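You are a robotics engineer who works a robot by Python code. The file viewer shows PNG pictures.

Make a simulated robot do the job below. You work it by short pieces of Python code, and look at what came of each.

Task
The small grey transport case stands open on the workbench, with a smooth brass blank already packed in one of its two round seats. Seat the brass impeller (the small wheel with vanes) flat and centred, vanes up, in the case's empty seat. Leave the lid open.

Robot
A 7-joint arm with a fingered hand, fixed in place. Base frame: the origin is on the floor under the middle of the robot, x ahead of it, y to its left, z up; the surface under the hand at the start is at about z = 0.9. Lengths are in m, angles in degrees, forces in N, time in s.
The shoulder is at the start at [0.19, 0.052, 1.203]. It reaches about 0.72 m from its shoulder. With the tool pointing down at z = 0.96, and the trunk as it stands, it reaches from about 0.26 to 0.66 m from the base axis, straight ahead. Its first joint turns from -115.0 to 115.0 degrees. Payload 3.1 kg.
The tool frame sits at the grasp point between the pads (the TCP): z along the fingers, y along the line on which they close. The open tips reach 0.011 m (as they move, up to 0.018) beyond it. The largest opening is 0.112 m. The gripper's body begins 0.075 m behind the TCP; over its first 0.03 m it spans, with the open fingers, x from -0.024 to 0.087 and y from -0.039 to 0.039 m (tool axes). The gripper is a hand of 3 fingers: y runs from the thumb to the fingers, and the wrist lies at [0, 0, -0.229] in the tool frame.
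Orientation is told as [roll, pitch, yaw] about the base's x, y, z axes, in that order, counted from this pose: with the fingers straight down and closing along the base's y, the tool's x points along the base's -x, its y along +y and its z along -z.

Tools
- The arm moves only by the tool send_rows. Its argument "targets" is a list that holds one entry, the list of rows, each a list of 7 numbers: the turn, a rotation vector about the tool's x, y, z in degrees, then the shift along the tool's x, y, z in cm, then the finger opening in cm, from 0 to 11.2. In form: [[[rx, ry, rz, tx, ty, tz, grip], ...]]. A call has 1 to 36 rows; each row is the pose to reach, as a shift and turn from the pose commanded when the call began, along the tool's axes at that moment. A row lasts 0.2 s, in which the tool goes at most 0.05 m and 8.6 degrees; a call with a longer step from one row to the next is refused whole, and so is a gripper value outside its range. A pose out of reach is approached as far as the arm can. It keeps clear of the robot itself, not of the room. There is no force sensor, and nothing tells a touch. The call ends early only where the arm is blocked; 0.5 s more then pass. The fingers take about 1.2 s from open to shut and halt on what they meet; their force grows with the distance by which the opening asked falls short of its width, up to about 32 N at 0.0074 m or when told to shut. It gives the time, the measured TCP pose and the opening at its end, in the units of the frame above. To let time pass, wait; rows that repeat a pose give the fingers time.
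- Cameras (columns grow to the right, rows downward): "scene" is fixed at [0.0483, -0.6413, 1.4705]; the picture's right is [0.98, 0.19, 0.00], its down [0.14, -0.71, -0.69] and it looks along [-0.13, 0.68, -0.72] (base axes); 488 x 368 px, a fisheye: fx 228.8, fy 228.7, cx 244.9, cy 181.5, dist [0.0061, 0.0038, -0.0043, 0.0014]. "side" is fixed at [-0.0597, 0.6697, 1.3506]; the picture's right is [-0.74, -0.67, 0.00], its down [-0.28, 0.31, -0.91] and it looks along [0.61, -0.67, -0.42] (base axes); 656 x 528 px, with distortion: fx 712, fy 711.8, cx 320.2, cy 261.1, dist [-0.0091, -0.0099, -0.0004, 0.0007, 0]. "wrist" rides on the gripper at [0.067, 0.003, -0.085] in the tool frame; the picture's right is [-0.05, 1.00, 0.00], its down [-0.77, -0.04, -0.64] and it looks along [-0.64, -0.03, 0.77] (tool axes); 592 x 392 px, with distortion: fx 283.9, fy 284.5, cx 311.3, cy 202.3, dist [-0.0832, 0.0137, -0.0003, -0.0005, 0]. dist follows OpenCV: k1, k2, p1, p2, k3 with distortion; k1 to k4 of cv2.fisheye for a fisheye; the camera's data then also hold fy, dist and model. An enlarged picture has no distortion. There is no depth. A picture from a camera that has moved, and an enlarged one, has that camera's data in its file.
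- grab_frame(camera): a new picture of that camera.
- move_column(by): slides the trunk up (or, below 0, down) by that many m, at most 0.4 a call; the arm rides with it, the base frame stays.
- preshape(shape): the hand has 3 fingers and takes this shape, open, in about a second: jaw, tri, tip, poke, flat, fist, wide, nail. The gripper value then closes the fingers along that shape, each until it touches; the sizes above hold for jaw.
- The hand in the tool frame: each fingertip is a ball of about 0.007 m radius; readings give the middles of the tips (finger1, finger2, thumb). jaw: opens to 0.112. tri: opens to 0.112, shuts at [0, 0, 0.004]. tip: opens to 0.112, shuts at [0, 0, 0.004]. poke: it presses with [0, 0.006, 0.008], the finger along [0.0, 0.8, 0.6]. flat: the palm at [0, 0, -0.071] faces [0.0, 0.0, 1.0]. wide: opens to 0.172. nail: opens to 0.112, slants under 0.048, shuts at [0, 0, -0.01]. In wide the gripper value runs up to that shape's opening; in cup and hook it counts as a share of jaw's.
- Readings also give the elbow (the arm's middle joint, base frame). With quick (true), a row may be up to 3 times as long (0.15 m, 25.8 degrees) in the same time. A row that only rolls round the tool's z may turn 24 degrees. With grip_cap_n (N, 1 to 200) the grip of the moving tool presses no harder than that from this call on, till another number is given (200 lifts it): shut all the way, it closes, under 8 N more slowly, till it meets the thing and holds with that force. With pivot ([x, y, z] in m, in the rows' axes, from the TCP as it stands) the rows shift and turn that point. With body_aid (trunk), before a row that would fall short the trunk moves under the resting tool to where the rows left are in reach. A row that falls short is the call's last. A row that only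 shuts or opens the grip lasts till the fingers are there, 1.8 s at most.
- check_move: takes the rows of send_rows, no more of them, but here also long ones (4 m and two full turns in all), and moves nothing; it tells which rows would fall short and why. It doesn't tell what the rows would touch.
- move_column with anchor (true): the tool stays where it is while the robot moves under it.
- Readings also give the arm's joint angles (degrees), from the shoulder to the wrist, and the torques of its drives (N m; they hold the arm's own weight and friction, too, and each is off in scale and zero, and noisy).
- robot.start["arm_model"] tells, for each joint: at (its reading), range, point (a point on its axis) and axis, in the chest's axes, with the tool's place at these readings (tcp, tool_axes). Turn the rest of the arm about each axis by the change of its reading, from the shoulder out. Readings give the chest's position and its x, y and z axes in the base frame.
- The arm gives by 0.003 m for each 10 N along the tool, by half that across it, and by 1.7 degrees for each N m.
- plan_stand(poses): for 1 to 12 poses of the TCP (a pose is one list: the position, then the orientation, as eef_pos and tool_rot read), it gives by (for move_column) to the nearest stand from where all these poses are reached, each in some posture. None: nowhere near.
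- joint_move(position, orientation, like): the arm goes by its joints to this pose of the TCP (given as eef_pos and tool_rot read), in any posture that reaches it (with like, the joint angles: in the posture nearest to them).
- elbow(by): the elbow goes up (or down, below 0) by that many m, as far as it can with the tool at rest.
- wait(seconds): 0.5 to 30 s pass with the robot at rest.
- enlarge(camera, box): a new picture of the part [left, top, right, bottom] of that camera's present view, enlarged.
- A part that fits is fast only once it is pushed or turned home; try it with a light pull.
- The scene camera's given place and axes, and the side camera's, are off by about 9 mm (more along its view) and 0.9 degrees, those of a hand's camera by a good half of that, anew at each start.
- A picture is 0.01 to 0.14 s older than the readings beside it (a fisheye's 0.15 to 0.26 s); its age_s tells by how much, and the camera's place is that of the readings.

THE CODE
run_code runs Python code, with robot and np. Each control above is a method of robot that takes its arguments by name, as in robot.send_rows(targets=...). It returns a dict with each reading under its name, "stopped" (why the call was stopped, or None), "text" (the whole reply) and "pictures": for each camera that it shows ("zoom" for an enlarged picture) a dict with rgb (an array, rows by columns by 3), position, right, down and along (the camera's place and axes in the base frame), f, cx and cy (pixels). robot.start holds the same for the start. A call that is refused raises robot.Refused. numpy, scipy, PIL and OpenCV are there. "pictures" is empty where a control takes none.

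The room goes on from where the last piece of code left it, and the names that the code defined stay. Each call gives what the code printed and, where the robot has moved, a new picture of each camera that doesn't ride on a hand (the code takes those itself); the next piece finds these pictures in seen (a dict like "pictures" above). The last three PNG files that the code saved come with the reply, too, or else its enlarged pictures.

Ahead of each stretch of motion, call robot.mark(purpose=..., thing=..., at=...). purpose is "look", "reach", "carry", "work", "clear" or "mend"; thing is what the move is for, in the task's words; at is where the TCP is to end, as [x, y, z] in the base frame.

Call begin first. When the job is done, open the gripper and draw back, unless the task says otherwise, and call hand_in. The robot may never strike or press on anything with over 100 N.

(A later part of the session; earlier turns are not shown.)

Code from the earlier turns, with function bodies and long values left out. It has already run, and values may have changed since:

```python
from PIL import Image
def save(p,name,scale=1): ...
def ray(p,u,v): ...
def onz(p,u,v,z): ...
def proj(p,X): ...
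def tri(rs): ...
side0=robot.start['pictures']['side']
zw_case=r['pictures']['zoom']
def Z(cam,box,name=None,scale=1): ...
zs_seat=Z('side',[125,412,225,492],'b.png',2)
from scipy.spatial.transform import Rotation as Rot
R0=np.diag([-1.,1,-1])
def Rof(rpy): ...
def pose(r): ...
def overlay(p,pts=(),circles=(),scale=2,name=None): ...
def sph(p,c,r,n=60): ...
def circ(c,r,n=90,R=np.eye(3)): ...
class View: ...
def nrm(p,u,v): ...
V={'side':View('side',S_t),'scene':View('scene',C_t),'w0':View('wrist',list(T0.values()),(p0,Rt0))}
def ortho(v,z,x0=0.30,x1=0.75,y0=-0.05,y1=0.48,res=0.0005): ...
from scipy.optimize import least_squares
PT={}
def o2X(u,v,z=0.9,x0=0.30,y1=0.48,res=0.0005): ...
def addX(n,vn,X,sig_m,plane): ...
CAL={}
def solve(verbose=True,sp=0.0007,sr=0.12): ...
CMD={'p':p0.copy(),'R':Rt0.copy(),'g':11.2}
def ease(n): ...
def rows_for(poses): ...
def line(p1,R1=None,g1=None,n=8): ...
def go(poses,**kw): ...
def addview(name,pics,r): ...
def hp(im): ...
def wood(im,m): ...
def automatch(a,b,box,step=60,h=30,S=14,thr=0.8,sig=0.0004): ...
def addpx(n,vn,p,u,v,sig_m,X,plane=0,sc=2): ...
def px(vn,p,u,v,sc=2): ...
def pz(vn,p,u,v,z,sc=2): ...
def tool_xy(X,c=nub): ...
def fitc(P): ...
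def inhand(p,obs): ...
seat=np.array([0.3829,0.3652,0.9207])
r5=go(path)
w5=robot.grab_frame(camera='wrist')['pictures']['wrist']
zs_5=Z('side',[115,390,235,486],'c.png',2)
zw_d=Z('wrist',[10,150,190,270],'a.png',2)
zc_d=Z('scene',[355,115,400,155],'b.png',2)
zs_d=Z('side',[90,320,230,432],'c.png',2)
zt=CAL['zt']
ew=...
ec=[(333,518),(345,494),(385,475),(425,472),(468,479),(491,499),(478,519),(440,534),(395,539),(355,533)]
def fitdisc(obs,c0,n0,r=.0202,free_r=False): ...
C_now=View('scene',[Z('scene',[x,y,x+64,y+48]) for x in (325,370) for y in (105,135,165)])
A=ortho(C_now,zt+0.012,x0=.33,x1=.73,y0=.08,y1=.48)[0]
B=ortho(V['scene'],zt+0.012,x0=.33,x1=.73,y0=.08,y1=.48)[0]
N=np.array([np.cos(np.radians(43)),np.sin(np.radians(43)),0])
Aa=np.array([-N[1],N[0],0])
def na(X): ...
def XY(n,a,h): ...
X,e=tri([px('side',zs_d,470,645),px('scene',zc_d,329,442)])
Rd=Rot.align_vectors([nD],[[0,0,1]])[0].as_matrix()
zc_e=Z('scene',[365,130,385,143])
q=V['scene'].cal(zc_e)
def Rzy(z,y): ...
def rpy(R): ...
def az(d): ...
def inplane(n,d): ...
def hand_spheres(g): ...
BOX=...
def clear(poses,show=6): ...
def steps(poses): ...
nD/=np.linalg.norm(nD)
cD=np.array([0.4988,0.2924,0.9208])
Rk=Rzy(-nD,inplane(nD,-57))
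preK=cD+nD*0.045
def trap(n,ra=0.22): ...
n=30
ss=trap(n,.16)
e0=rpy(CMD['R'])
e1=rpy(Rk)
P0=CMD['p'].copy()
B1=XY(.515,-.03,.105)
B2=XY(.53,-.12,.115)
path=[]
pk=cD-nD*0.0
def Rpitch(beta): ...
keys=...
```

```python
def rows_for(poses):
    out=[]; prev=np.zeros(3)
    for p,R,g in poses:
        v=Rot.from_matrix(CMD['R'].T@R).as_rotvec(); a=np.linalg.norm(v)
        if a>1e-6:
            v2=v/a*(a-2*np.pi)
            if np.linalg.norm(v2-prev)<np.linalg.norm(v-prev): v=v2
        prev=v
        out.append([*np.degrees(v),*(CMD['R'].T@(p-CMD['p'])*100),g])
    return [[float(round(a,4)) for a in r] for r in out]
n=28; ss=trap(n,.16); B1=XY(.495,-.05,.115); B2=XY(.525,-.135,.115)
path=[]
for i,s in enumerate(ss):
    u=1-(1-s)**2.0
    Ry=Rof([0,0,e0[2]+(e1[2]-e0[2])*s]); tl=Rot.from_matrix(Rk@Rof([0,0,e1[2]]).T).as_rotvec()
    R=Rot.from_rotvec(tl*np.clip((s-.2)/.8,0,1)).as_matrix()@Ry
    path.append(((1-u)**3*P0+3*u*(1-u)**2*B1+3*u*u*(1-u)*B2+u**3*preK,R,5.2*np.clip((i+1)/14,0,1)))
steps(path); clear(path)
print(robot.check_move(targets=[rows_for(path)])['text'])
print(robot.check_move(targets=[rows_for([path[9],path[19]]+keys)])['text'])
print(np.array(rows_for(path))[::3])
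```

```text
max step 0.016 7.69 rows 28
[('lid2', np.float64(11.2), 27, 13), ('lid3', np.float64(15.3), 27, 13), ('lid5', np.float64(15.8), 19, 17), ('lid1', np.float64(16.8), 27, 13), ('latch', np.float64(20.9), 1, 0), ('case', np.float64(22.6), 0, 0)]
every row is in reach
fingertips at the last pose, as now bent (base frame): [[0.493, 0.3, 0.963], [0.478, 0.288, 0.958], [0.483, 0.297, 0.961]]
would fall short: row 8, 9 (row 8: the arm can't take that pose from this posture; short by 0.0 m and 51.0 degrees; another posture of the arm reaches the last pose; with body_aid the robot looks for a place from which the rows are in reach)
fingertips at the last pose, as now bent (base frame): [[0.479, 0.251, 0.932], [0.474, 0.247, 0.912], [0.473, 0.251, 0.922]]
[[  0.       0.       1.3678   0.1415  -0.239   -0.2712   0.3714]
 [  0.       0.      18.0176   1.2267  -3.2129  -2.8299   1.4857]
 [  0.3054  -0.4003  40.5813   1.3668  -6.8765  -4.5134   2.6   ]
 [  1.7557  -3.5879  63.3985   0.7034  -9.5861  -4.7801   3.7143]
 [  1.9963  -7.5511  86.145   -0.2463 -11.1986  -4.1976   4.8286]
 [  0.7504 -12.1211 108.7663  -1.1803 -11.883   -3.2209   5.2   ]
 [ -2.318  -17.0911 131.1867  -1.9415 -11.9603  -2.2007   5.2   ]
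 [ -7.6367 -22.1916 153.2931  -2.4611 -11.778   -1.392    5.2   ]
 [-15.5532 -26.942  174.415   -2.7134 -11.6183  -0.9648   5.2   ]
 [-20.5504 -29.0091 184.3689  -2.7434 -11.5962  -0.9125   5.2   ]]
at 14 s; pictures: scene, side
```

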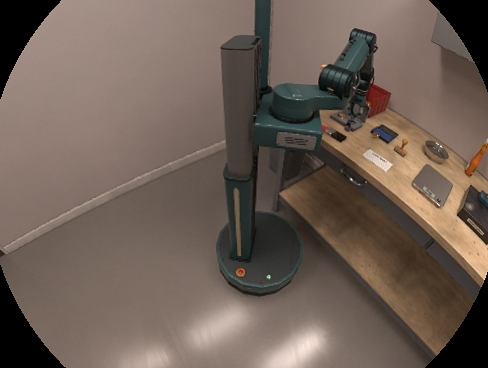

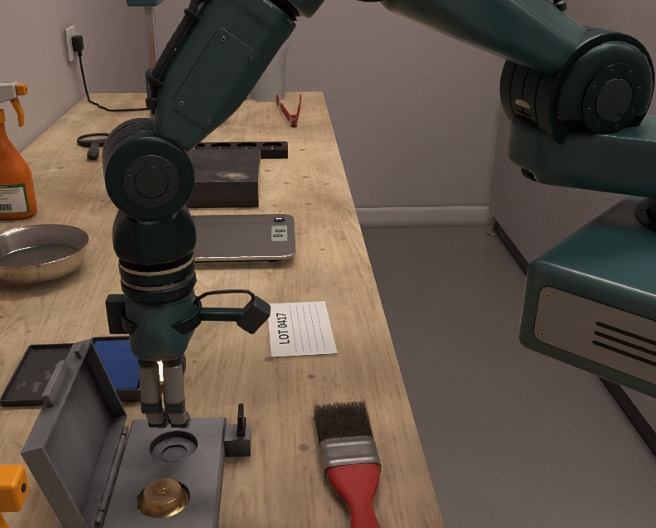

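```python
def Rp2(th,beta):
    b=np.radians(beta); return Rzy(az(th)*np.cos(b)-np.array([0,0,1])*np.sin(b),az(th-90))
for th in (43,70,90,110,133,0,-20):
    sp=XY(.515,-.17,0)
    up=lambda h:sp+np.array([0,0,h])
    keys=[path[-1],(pk,Rk,5.0),(up(.035),Rp2(th,60),3.6),(up(.03),Rp2(th,40),3.6),(up(.019),Rp2(th,25),3.6),(up(.02),Rp2(th,45),5.),(up(.02),Rp2(th,70),5.),(up(.02),Rp2(th,90),5.),(up(.02),Rp2(th,112),5.),(up(.03),Rp2(th,85),3.),(up(.03),Rp2(th,60),3.),(up(.03),Rp2(th,40),3.),(up(.022),Rp2(th,20),3.),(up(.06),Rp2(th,50),5.),(up(.06),Rp2(th+30,80),5.),(up(.06),Rof([0,0,0]),5.),(up(.02),Rof([0,0,43]),5.)]
    print(th); clear(keys[2:],5)
    print(robot.check_move(targets=[rows_for([path[9],path[19]]+keys)])['text'].split('\n')[0])
```

```text
43
[('bench', np.float64(0.2), 2, 5), ('stamp', np.float64(23.8), 6, 3), ('pad', np.float64(44.6), 6, 17), ('brush', np.float64(64.1), 10, 15), ('case', np.float64(67.3), 2, 13)]
would fall short: row 10, 11, 12, 13, 17, 18, 19 (row 10: joint 7 at its end (1 is at the shoulder); short by 0.001 m and 21.0 degrees; another posture of the arm reaches the last pose; with body_aid the robot looks for a place from which the rows are in reach)
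70
[('bench', np.float64(0.2), 2, 5), ('stamp', np.float64(18.0), 6, 3), ('pad', np.float64(26.2), 6, 1), ('case', np.float64(71.4), 6, 13), ('lid3', np.float64(71.9), 6, 17)]
would fall short: row 10, 11, 12, 13, 18, 19 (row 10: joint 7 at its end (1 is at the shoulder); short by 0.0 m and 18.0 degrees; another posture of the arm reaches the last pose; with body_aid the robot looks for a place from which the rows are in reach)
90
[('bench', np.float64(0.2), 2, 5), ('pad', np.float64(17.6), 6, 1), ('stamp', np.float64(19.0), 5, 8), ('lid3', np.float64(42.7), 6, 17), ('lid2', np.float64(42.8), 6, 17)]
would fall short: row 10, 11, 12, 18, 19 (row 10: joint 7 at its end (1 is at the shoulder); short by 0.0 m and 13.0 degrees; another posture of the arm reaches the last pose; with body_aid the robot looks for a place from which the rows are in reach)
110
[('bench', np.float64(0.2), 2, 5), ('stamp', np.float64(11.4), 3, 8), ('pad', np.float64(13.8), 6, 1), ('lid2', np.float64(28.0), 6, 17), ('lid3', np.float64(30.4), 6, 17)]
would fall short: row 10, 11, 12, 18, 19 (row 10: joint 5, 7 at its end (1 is at the shoulder); short by 0.001 m and 7.0 degrees; another posture of the arm reaches the last pose; with body_aid the robot looks for a place from which the rows are in reach)
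133
[('bench', np.float64(0.2), 2, 5), ('pad', np.float64(4.0), 2, 8), ('stamp', np.float64(7.5), 10, 9), ('latch', np.float64(41.8), 6, 17), ('case', np.float64(48.4), 6, 17)]
would fall short: row 7, 10, 11, 12, 15, 16, 17, 18, 19 (row 7: the arm can't take that pose from this posture; short by 0.005 m and 6.0 degrees; another posture of the arm reaches the last pose; with body_aid the robot looks for a place from which the rows are in reach)
0
[('stamp', np.float64(-17.0), 6, 17), ('bench', np.float64(0.2), 2, 5), ('brush', np.float64(15.2), 10, 21), ('pad', np.float64(26.6), 6, 11), ('latch', np.float64(30.1), 10, 21)]
would fall short: row 6, 7, 8, 14, 15, 16 (row 6: joint 2, 7 at its end (1 is at the shoulder); short by 0.003 m and 14.0 degrees; another posture of the arm reaches the last pose; with body_aid the robot looks for a place from which the rows are in reach)
-20
[('latch', np.float64(-5.9), 10, 21), ('stamp', np.float64(-4.1), 6, 17), ('bench', np.float64(0.2), 2, 5), ('pad', np.float64(19.7), 6, 11), ('case', np.float64(20.3), 10, 21)]
would fall short: row 6, 7, 8, 9, 14, 15, 16, 17 (row 6: joint 4, 7 at its end (1 is at the shoulder); short by 0.006 m and 43.0 degrees; another posture of the arm reaches the last pose; with body_aid the robot looks for a place from which the rows are in reach)
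at 14 s; pictures: scene, side
```

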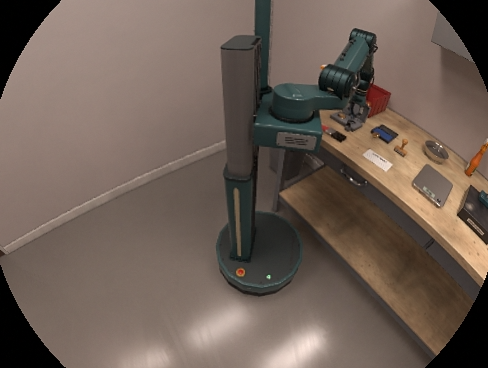

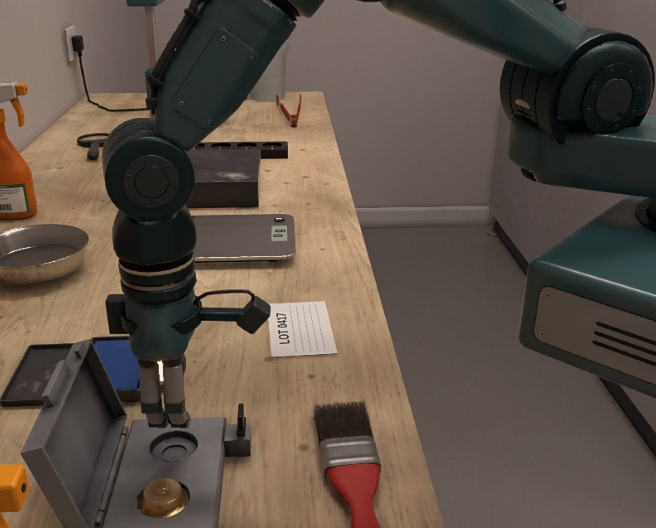

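```python
AM=robot.start['arm_model']; ch_p=np.array(robot.start['chest position']); ch_R=np.array(robot.start['chest axes']).T
def FK(q):
    T=np.eye(4); J=[]
    for i in range(7):
        a=np.array(AM['axis'][i]);a/=np.linalg.norm(a);p=np.array(AM['point'][i])
        J.append((T[:3,:3]@p+T[:3,3],T[:3,:3]@a))
        R=Rot.from_rotvec(a*np.radians(q[i]-AM['at'][i])).as_matrix(); M=np.eye(4);M[:3,:3]=R;M[:3,3]=p-R@p; T=T@M
    p=ch_p+ch_R@(T[:3,:3]@AM['tcp']+T[:3,3]); R=ch_R@T[:3,:3]@np.array(AM['tool_axes']).T
    Jm=np.array([np.r_[np.cross(ch_R@a,p-(ch_p+ch_R@o)),ch_R@a] for o,a in J]).T
    return p,R,Jm
print(FK(r5['joint angles'])[0],rpy(FK(r5['joint angles'])[1]))
def follow(q,poses,show=True,skip=0):
    q=np.array(q,float); Wt=np.diag([.4,1,1,1,1,1,1.])
    for k,(p1,R1,g) in enumerate(poses):
        p0_,R0_,_=FK(q); w=Rot.from_matrix(R1@R0_.T).as_rotvec(); m=int(max(np.linalg.norm(w)/.04,np.linalg.norm(p1-p0_)/.01))+1; mn=999
        for s in np.arange(1,m+1)/m:
            pt=p0_+(p1-p0_)*s; Rt=Rot.from_rotvec(w*s).as_matrix()@R0_
            for it in range(4):
                p,R,J=FK(q); e=np.r_[pt-p,Rot.from_matrix(Rt@R.T).as_rotvec()]
                q+=np.degrees(Wt@J.T@np.linalg.solve(J@Wt@J.T+1e-6*np.eye(6),e))
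            mn=min(mn,abs(q[5]))
        if show and k>=skip: print(k,q.round(0),'min|j6|',round(mn))
    return q
qk=follow(r5['joint angles'],path+[(pk,Rk,5)],skip=27)
for th in (90,110):
    sp=XY(.505,-.165,0); up=lambda h:sp+np.array([0,0,h])
    keys=[(up(.035),Rp2((th+40)/2,85),3.6),(up(.035),Rp2(th,60),3.6),(up(.03),Rp2(th,40),3.6),(up(.019),Rp2(th,25),3.6),(up(.02),Rp2(th,45),5.),(up(.02),Rp2(th,70),5.),(up(.02),Rp2(th,90),5.),(up(.02),Rp2(th,112),5.),(up(.03),Rp2(th,85),3.),(up(.03),Rp2(th,60),3.),(up(.03),Rp2(th,40),3.),(up(.022),Rp2(th,20),3.),(up(.06),Rp2(th,50),5.),(up(.06),Rp2(th+30,80),5.),(up(.06),Rof([0,0,0]),5.),(up(.02),Rof([0,0,43]),5.)]
    print(th); follow(qk,keys); clear(keys,6)
    print(robot.check_move(targets=[rows_for([path[9],path[19],path[-1],(pk,Rk,5.)]+keys)])['text'].split('\n')[0])
```

```text
[0.3839 0.3602 0.9558] [-0.1442 -0.1424 42.9553]
27 [-25. -26.  48. 103. -46.  28. 147.] min|j6| 28
28 [-24. -25.  57.  97. -52.  25. 151.] min|j6| 25
90
0 [-13. -20.  49. 106.   7.  21.  51.] min|j6| 15
1 [ 19. -47.  55. 103.  77.  27. -43.] min|j6| 17
2 [ 29. -50.  66.  99.  98.  46. -71.] min|j6| 29
3 [ 30. -46.  79.  90. 101.  63. -79.] min|j6| 49
4 [ 27. -50.  65.  99.  96.  41. -68.] min|j6| 41
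5 [  9. -40.  54. 103.  56.  21. -22.] min|j6| 21
6 [-10. -25.  54.  98.  -0.  28.  35.] min|j6| 20
7 [-19. -24.  65.  78. -20.  54.  57.] min|j6| 30
8 [ -8. -25.  51. 102.  10.  25.  24.] min|j6| 25
9 [ 16. -43.  55. 105.  80.  27. -48.] min|j6| 20
10 [ 24. -44.  65. 102.  99.  47. -73.] min|j6| 29
11 [ 26. -40.  82.  89. 100.  68. -81.] min|j6| 49
12 [ 22. -45.  53. 107.  88.  36. -58.] min|j6| 36
13 [  4. -37.  49.  95.  17.  36. -10.] min|j6| 32
14 [  4. -44.  50.  93.  -0.  37. -50.] min|j6| 37
15 [  6. -47.  58.  89.  -0.  33. -93.] min|j6| 33
[('bench', np.float64(0.2), 3, 5), ('pad', np.float64(25.4), 7, 2), ('stamp', np.float64(29.7), 6, 8), ('lid2', np.float64(37.8), 7, 17), ('lid3', np.float64(38.1), 7, 17), ('lid4', np.float64(40.8), 7, 17)]
every row is in reach
110
0 [-12. -21.  49. 105.   9.  23.  39.] min|j6| 14
1 [  7. -29.  57.  96.  54.  38. -44.] min|j6| 22
2 [ 10. -24.  70.  87.  67.  56. -62.] min|j6| 40
3 [ 10. -19.  85.  72.  70.  71. -66.] min|j6| 58
4 [ 10. -25.  68.  89.  65.  51. -60.] min|j6| 51
5 [  3. -30.  57.  97.  42.  30. -30.] min|j6| 30
6 [ -8. -27.  54.  97.  -0.  28.  16.] min|j6| 27
7 [-16. -30.  61.  87. -28.  45.  48.] min|j6| 29
8 [ -6. -27.  52.  99.  10.  28.   4.] min|j6| 28
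9 [  5. -27.  58.  96.  54.  38. -46.] min|j6| 28
10 [  9. -22.  70.  87.  66.  56. -62.] min|j6| 40
11 [  9. -16.  89.  67.  70.  77. -66.] min|j6| 58
12 [  8. -25.  57.  96.  60.  48. -52.] min|j6| 48
13 [ -0. -32.  51.  92.  14.  41. -29.] min|j6| 41
14 [  1. -39.  49.  95.  -0.  36. -51.] min|j6| 36
15 [  3. -42.  57.  92.  -0.  32. -94.] min|j6| 32
[('bench', np.float64(0.2), 3, 5), ('stamp', np.float64(22.1), 4, 8), ('pad', np.float64(22.3), 7, 2), ('lid2', np.float64(29.8), 7, 17), ('lid1', np.float64(31.6), 7, 17), ('lid3', np.float64(33.1), 7, 17)]
every row is in reach
at 14 s; pictures: scene, side
```

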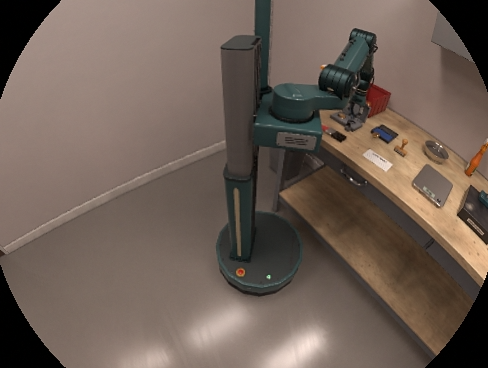

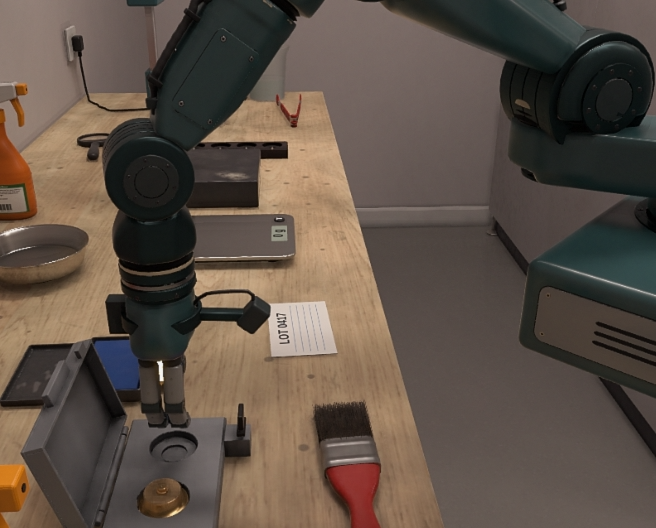

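```python
robot.mark(purpose='mend',thing='brass impeller',at=[float(a) for a in cD.round(4)])
r6=go(path)
w6=robot.grab_frame(camera='wrist')['pictures']['wrist']; save(w6,'a.png',2)
T6=[Z('wrist',[x,y,x+180,y+120]) for x in (0,140,280,412) for y in (0,95,190,272)]
zw_6=Z('wrist',[205,70,415,210],'b.png',2)
zs_6=Z('side',[110,325,210,405],'c.png',2)
addview('w6',T6,r6)
```

```text
time: 19.6
eef_pos: [0.4827, 0.2969, 0.9615]
tool_rot: [17.2, 13.7, -142.7]
opening: 0.0513
shape: jaw
fingertips: [[0.0106, 0.0334, 0.004], [-0.0107, 0.0329, 0.0042], [-0.0006, -0.0338, 0.0035]]
joint angles: [-29.7, -18.9, 46.4, 105.9, -49.5, 26.1, 148.2]
joint torques: [-0.05, -0.35, -11.98, -3.13, -0.2, -0.01, 0.07]
elbow: [0.3111, 0.2154, 1.3623]
joints allow a turn about the tool's z of: [20.0, -320.0]
trunk travel left (down, up): [-0.8, 0.19]
chest position: [0.002, 0.0046, 1.2228]
chest axes: [[1.0, 0.0, -0.0014], [0.0, 1.0, -0.0029], [0.0014, 0.0029, 1.0]]
cmd [0.4827 0.2969 0.9626] stopped None
w6 tool [0.4823 0.298  0.9613] [0.4827 0.2969 0.9615] [0.4819 0.2991 0.961 ]
at 20 s; pictures: scene, side, a.png, b.png, c.png
```

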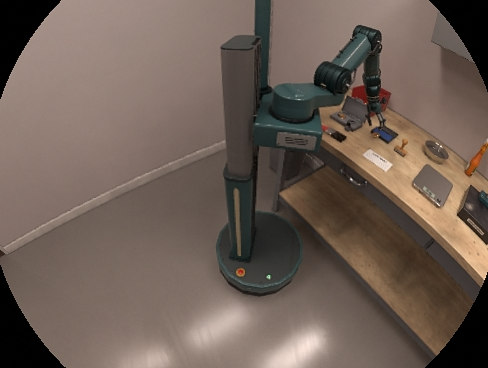

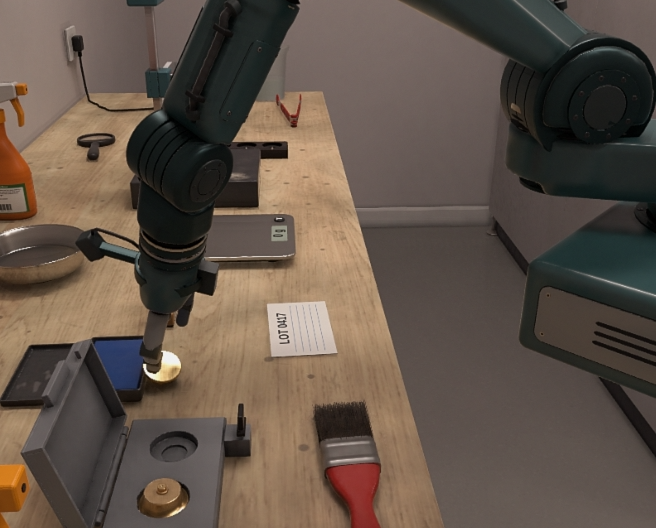

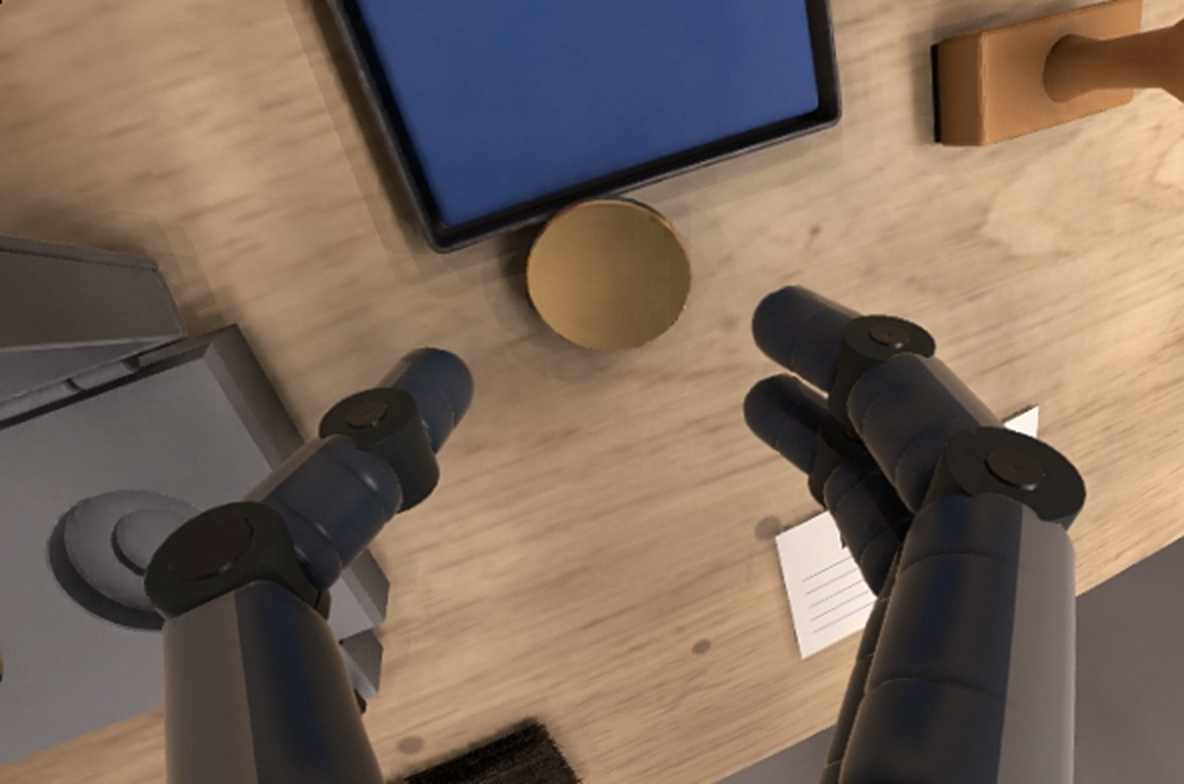

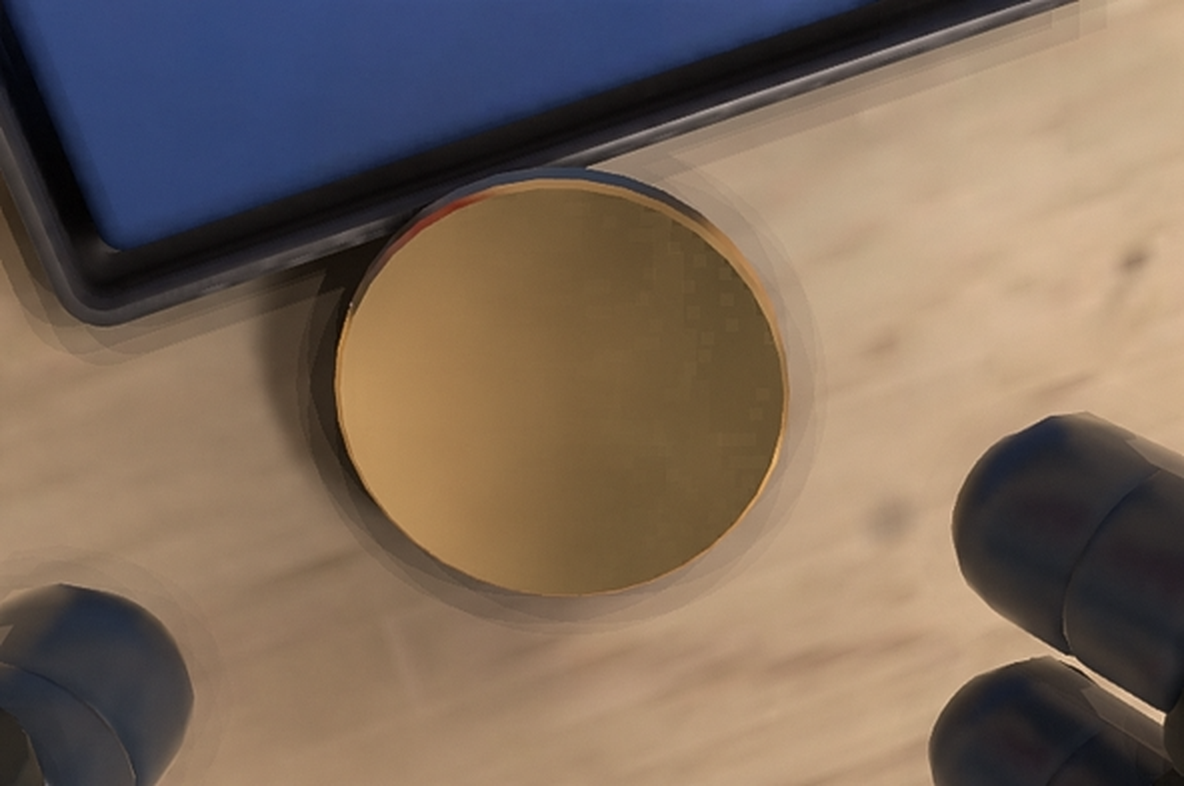

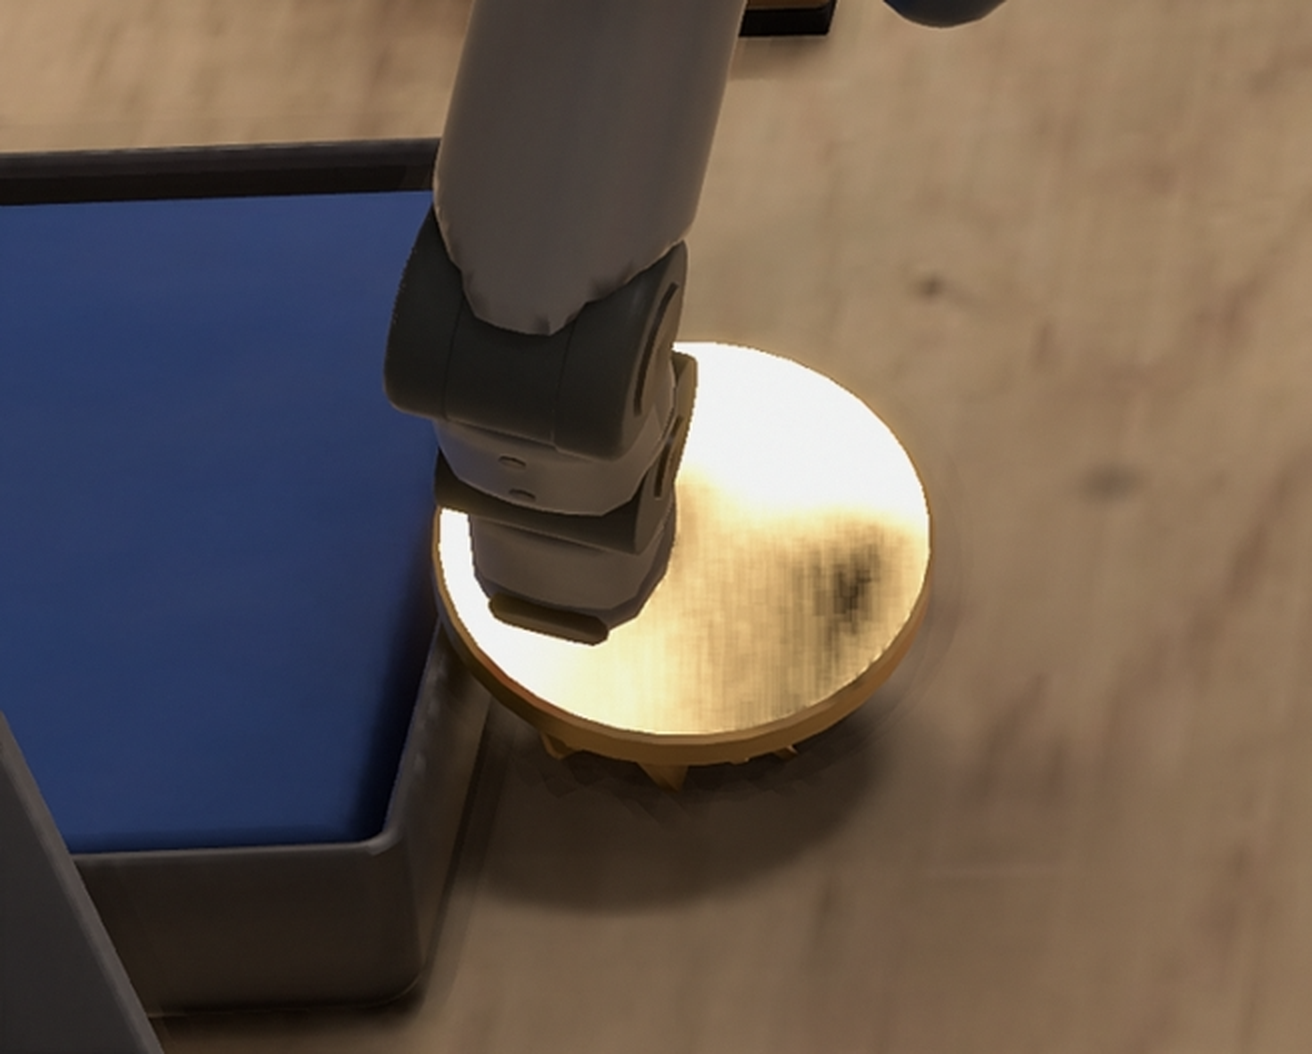

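```python
automatch('w6','w0',(0.36,0.66,0.14,0.42),step=40,h=24,thr=.7)
automatch('w6','side',(0.36,0.66,0.14,0.42),step=50,h=24,thr=.7)
solve(); zt=CAL['zt']
e6=[(341,385),(356,312),(408,243),(480,202),(555,190),(640,204),(715,250),(768,320),(783,395),(765,470),(715,540),(645,580),(565,594),(485,580),(410,535),(360,465)]
es=[(700,343),(780,358),(850,396),(905,455),(929,530),(917,602),(870,667),(790,717),(690,734),(600,722),(520,682),(462,620),(440,550)]
cD,nD=fitdisc([('w5',zw_d,ew,1),('w6',zw_6,e6,1),('side',zs_6,es,1)],cD,nD,r=.0198,free_r=True)
Tp,TR=CAL['T']['w6']; print(Tp,Tp-CMD['p'],rpy(TR),rpy(CMD['R']))
print('height',cD[2]-zt,'in tool',TR.T@(cD-Tp)*1e3,TR.T@nD)
Rd=Rot.align_vectors([nD],[[0,0,1]])[0].as_matrix()
for vn,p,nm in (('w6',zw_6,'a'),('side',zs_6,'b')):
    overlay(V[vn].cal(p),[cD],[circ(cD,.0197,R=Rd),circ(cD-nD*.003,.0202,R=Rd),circ(cD-nD*.0151,.0151,R=Rd,n=40)],name=nm+'.png')
zc_6=Z('scene',[364,112,394,146],'c.png',2)
```

```text
w6 w0 32 [2.2122 0.1782] [0.2548 0.3996]
w6 side 16 [2.0416 0.0926] [0.1672 0.2584]
side [ 0.  -8.8 -1.4] [ 0.02  0.4  -0.11] sd [1.4 1.4 1.1] [0.06 0.04 0.11]
scene [-7.9 -7.3 -6.3] [0.22 0.33 0.07] sd [2.6 2.5 2.4] [0.11 0.09 0.14]
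wrist [-4.4  1.5  2.5] [0.04 0.7  0.16] sd [0.3 0.4 0.4] [0.09 0.08 0.12]
w0 [ 0.27  0.6  -0.01] [0.04 0.07 0.05]
w1 [ 0.08 -0.69 -0.19] [-0.04 -0.04 -0.08]
w2 [0.05 1.2  0.19] [ 0.   -0.03 -0.04]
w5 [-0.46  0.04 -0.3 ] [ 0.01  0.03 -0.02]
w6 [ 0.14 -0.81  0.41] [-0.03  0.01  0.07]
table 0.9008 0.0005 rms 0.26 tips [0.7 0.2 0.4 0.4 0.7 0.7 0.6 0.3 0.5 0.8 0.8 0.8]
centre [0.4973 0.2932 0.921 ] n [-0.3816  0.1019  0.9187] tilt 23.3 azim 165.0 rms 0.12 dr -9.554252010723456e-05
[0.4824 0.2972 0.9617] [-0.0003  0.0003 -0.0009] [  17.2483   13.6667 -142.6701] [  17.1868   13.5813 -142.8458]
height 0.0201840183156472 in tool [-0.496  -0.7889 43.4513] [-0.0178 -0.0168 -0.9997]
at 20 s; pictures: a.png, b.png, c.png
```

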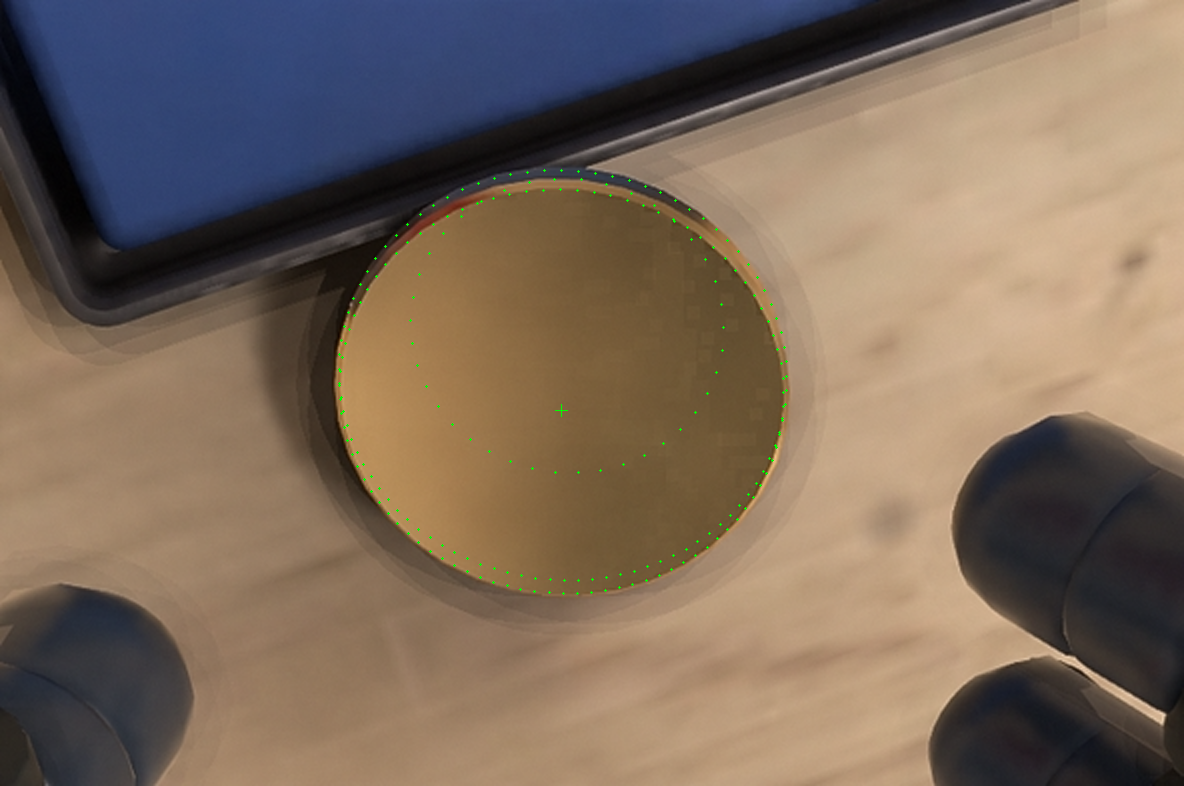

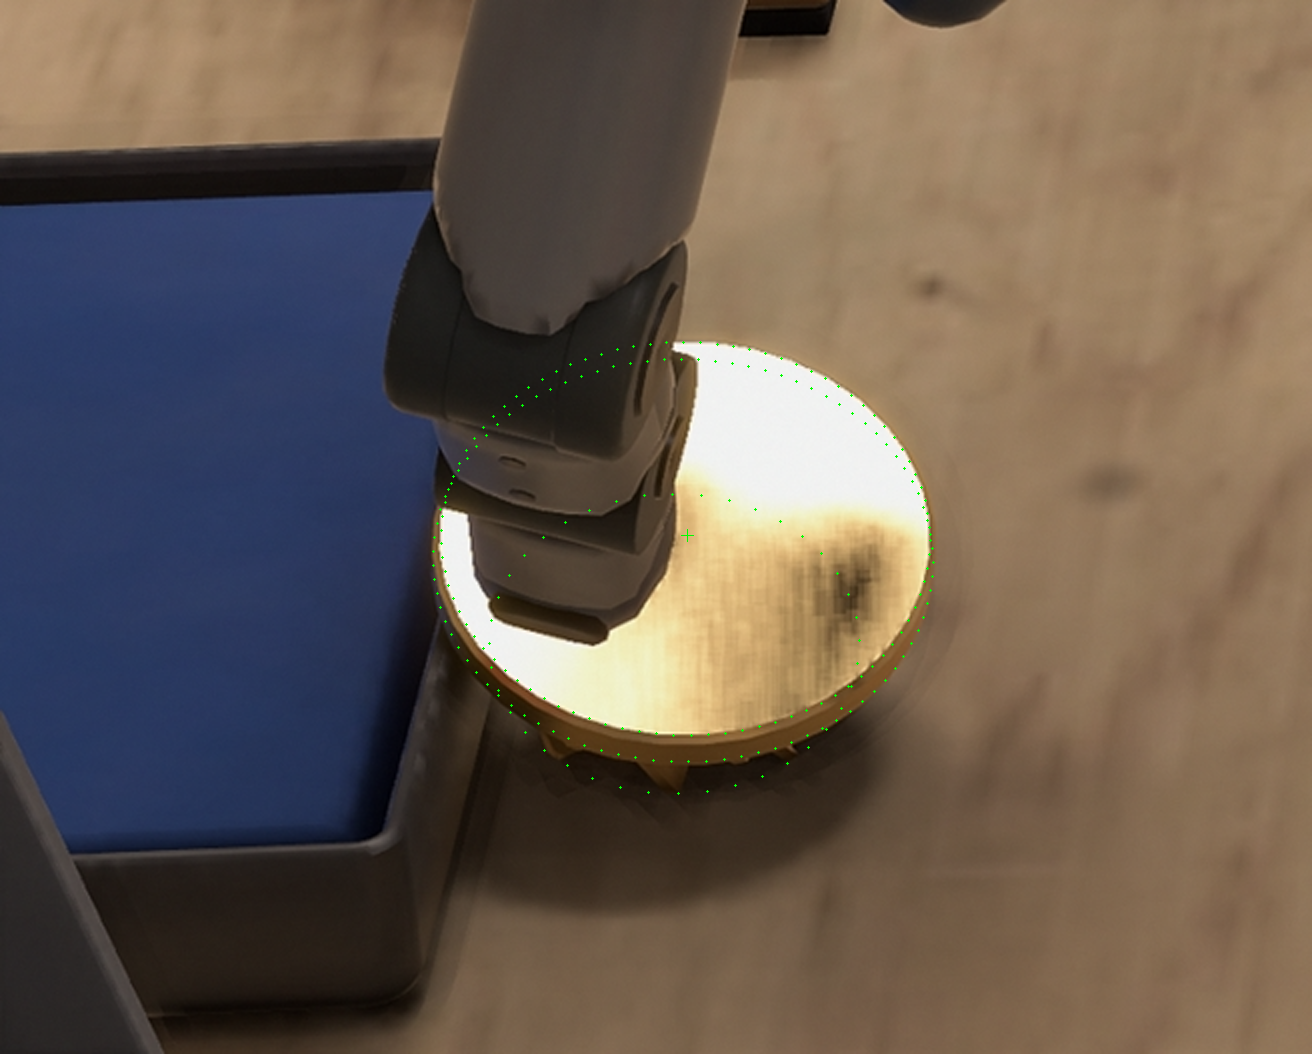

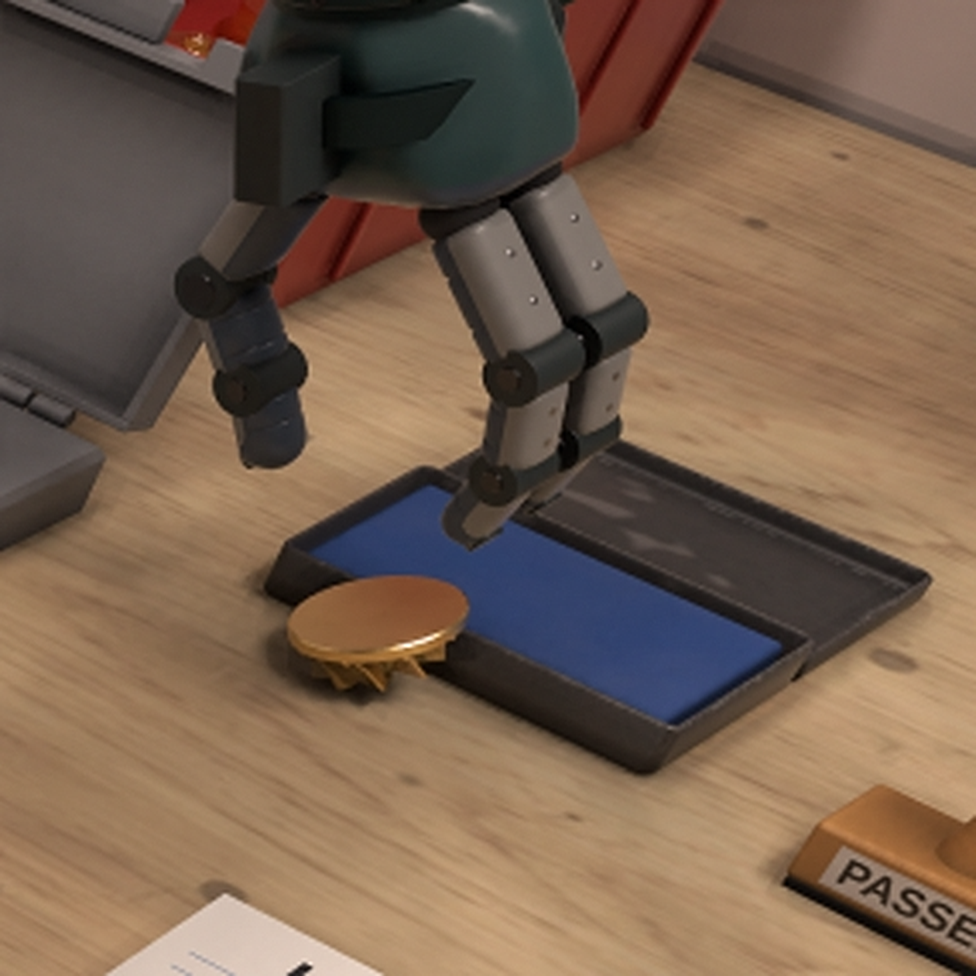

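```python
off=Tp-CMD['p']
tg=cD-TR@np.array([0,-0.0003,-0.0006])
for t in ([0,-.0308,.0034],[.01,.0298,.0041],[-.01,.0298,.0041]):
    X=tg+TR@t; print(na(X),'z_imp',(-(X-cD)@nD*1e3).round(1))
r7=go(line(tg-off,None,4.6,n=6))
zw_7=Z('wrist',[190,110,430,270],'a.png',2)
zs_7=Z('side',[110,335,210,415],'b.png',2)
zc_7=Z('scene',[364,118,394,148],'c.png',2)
```

```text
[ 0.5694 -0.0972  0.0077] z_imp 3.5
[ 0.5693 -0.1555  0.0269] z_imp 5.4
[ 0.5499 -0.1536  0.0221] z_imp 5.0
time: 21.0
eef_pos: [0.4973, 0.293, 0.9204]
tool_rot: [17.3, 13.6, -142.6]
opening: 0.0466
shape: jaw
fingertips: [[0.0099, 0.0303, 0.0055], [-0.0094, 0.0297, 0.0048], [0.0, -0.0306, 0.0035]]
joint angles: [-28.1, -18.9, 55.5, 100.2, -56.0, 23.4, 153.6]
joint torques: [0.15, -0.31, -12.51, -2.43, -0.16, 0.01, 0.11]
elbow: [0.3303, 0.2233, 1.3289]
joints allow a turn about the tool's z of: [20.0, -320.0]
trunk travel left (down, up): [-0.8, 0.19]
chest position: [0.0022, 0.0046, 1.2228]
chest axes: [[1.0, 0.0, -0.0016], [0.0, 1.0, -0.0029], [0.0016, 0.0029, 1.0]]
cmd [0.4979 0.2926 0.9215] stopped None
at 21 s; pictures: scene, side, a.png, b.png, c.png
```

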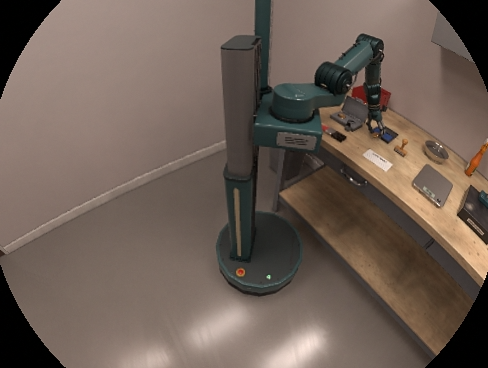

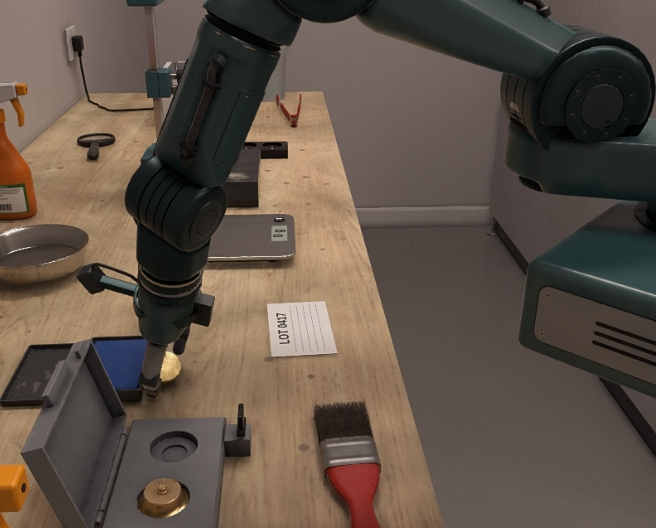

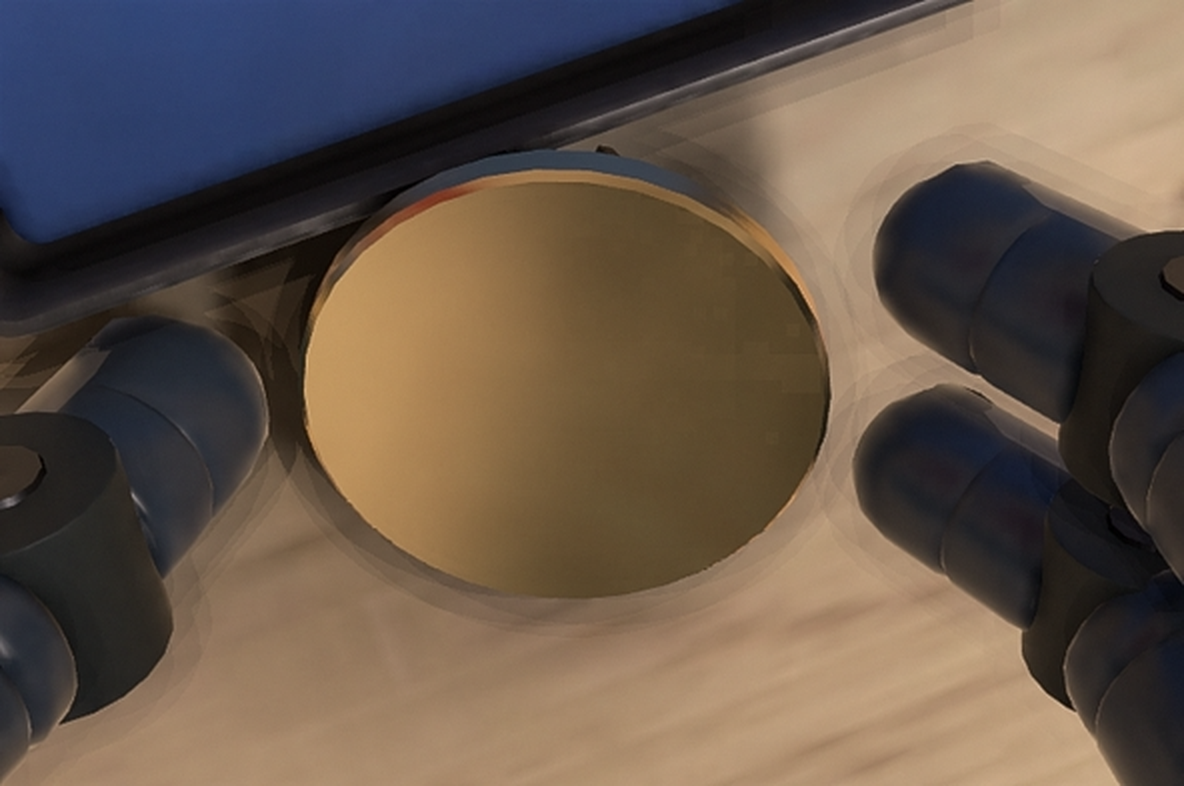

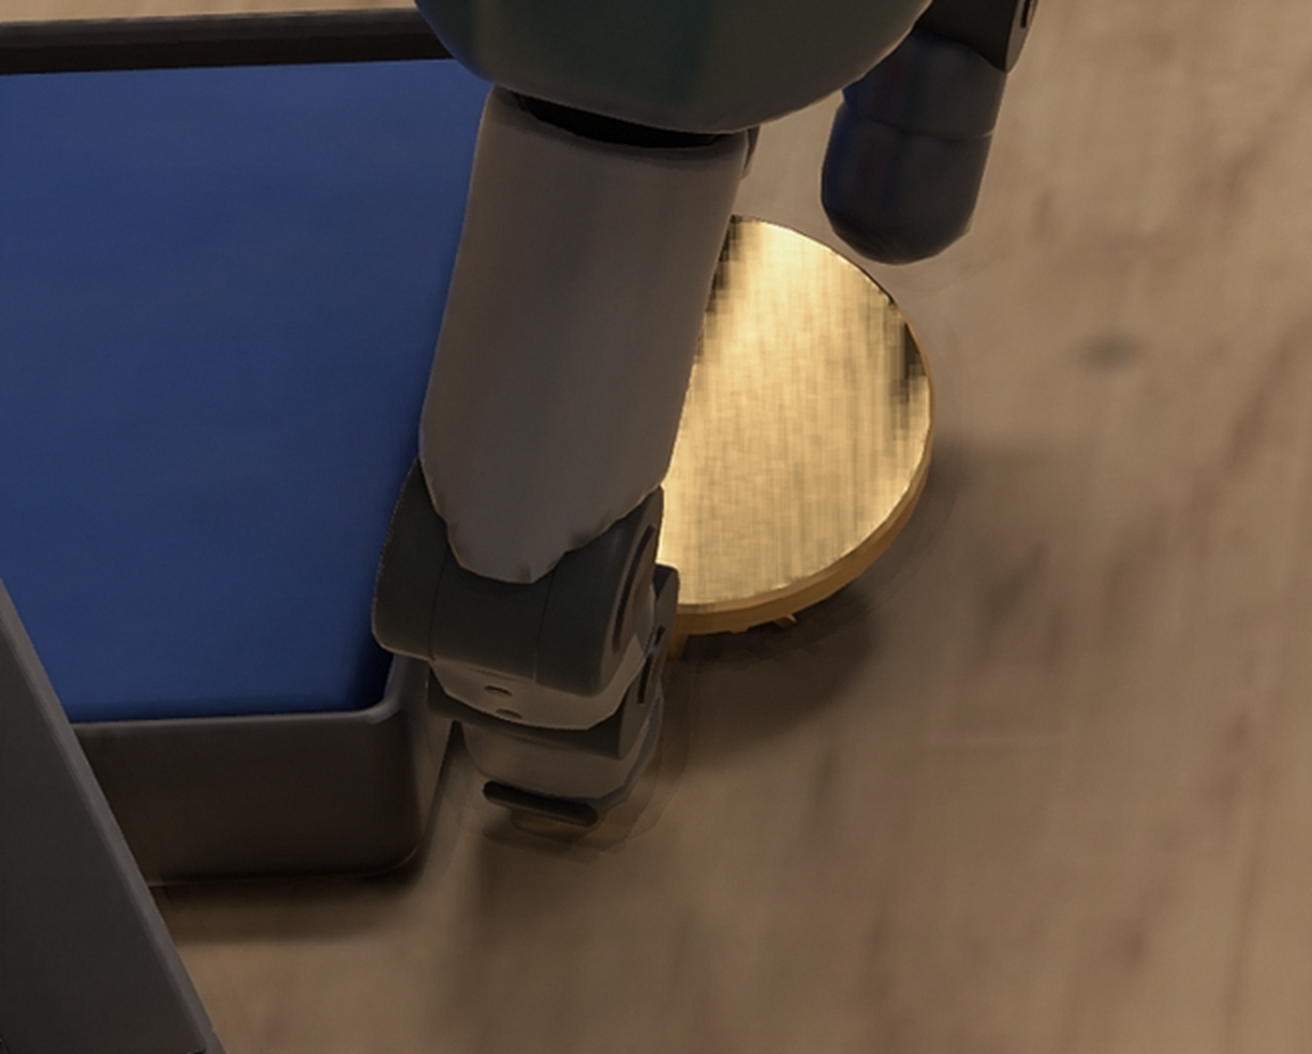

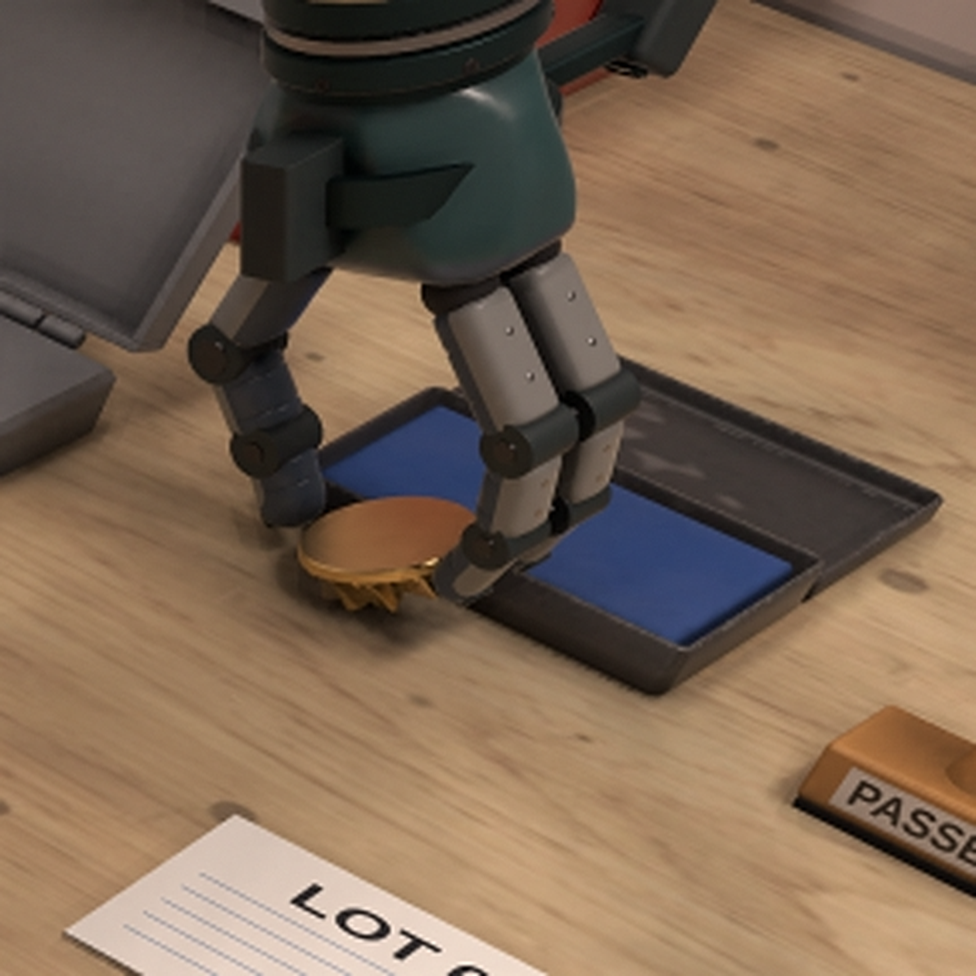

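```python
def disc_in_tool(p,pts,c0=(0,0,0),r=.0197,sc=2):
    D=[CAL['R']@nrm(p,(u+.5)/sc-.5,(v+.5)/sc-.5) for u,v in pts]; o=CAL['o']
    def res(x):
        n=np.array([x[3],x[4],-1.]);n/=np.linalg.norm(n)
        return [(np.linalg.norm(o+d*((x[:3]-o)@n)/(d@n)-x[:3])-r)*1e3 for d in D]
    s=least_squares(res,np.r_[c0,0,0],x_scale=[1e-3]*3+[.02]*2); print('disc in tool',(s.x[:3]*1e3).round(2),'tilt x,y',np.degrees(np.arctan(s.x[3:])).round(1),'rms',np.sqrt(np.mean(s.fun**2)).round(2)); return s.x
r8=go([(CMD['p'],CMD['R'],3.2)],grip_cap_n=10)
zw_8=Z('wrist',[190,110,430,270],'a.png',2)
zs_8=Z('side',[110,335,210,415],'b.png',2)
zc_8=Z('scene',[364,118,394,148],'c.png',2)
```

```text
time: 22.2
eef_pos: [0.4976, 0.2931, 0.9199]
tool_rot: [17.3, 13.7, -142.6]
opening: 0.0342
shape: jaw
fingertips: [[0.0102, 0.022, 0.0045], [-0.0097, 0.0229, 0.004], [0.0001, -0.0235, 0.0035]]
joint angles: [-28.1, -18.9, 55.7, 100.0, -56.1, 23.4, 153.6]
joint torques: [0.01, -0.12, -12.52, -2.42, -0.09, 0.13, 0.04]
elbow: [0.3297, 0.2241, 1.3259]
joints allow a turn about the tool's z of: [20.0, -320.0]
trunk travel left (down, up): [-0.8, 0.19]
chest position: [0.0021, 0.0046, 1.2228]
chest axes: [[1.0, 0.0, -0.0014], [0.0, 1.0, -0.0028], [0.0014, 0.0028, 1.0]]
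cmd [0.4979 0.2926 0.9215] stopped None
at 22 s; pictures: scene, side, a.png, b.png, c.png
```

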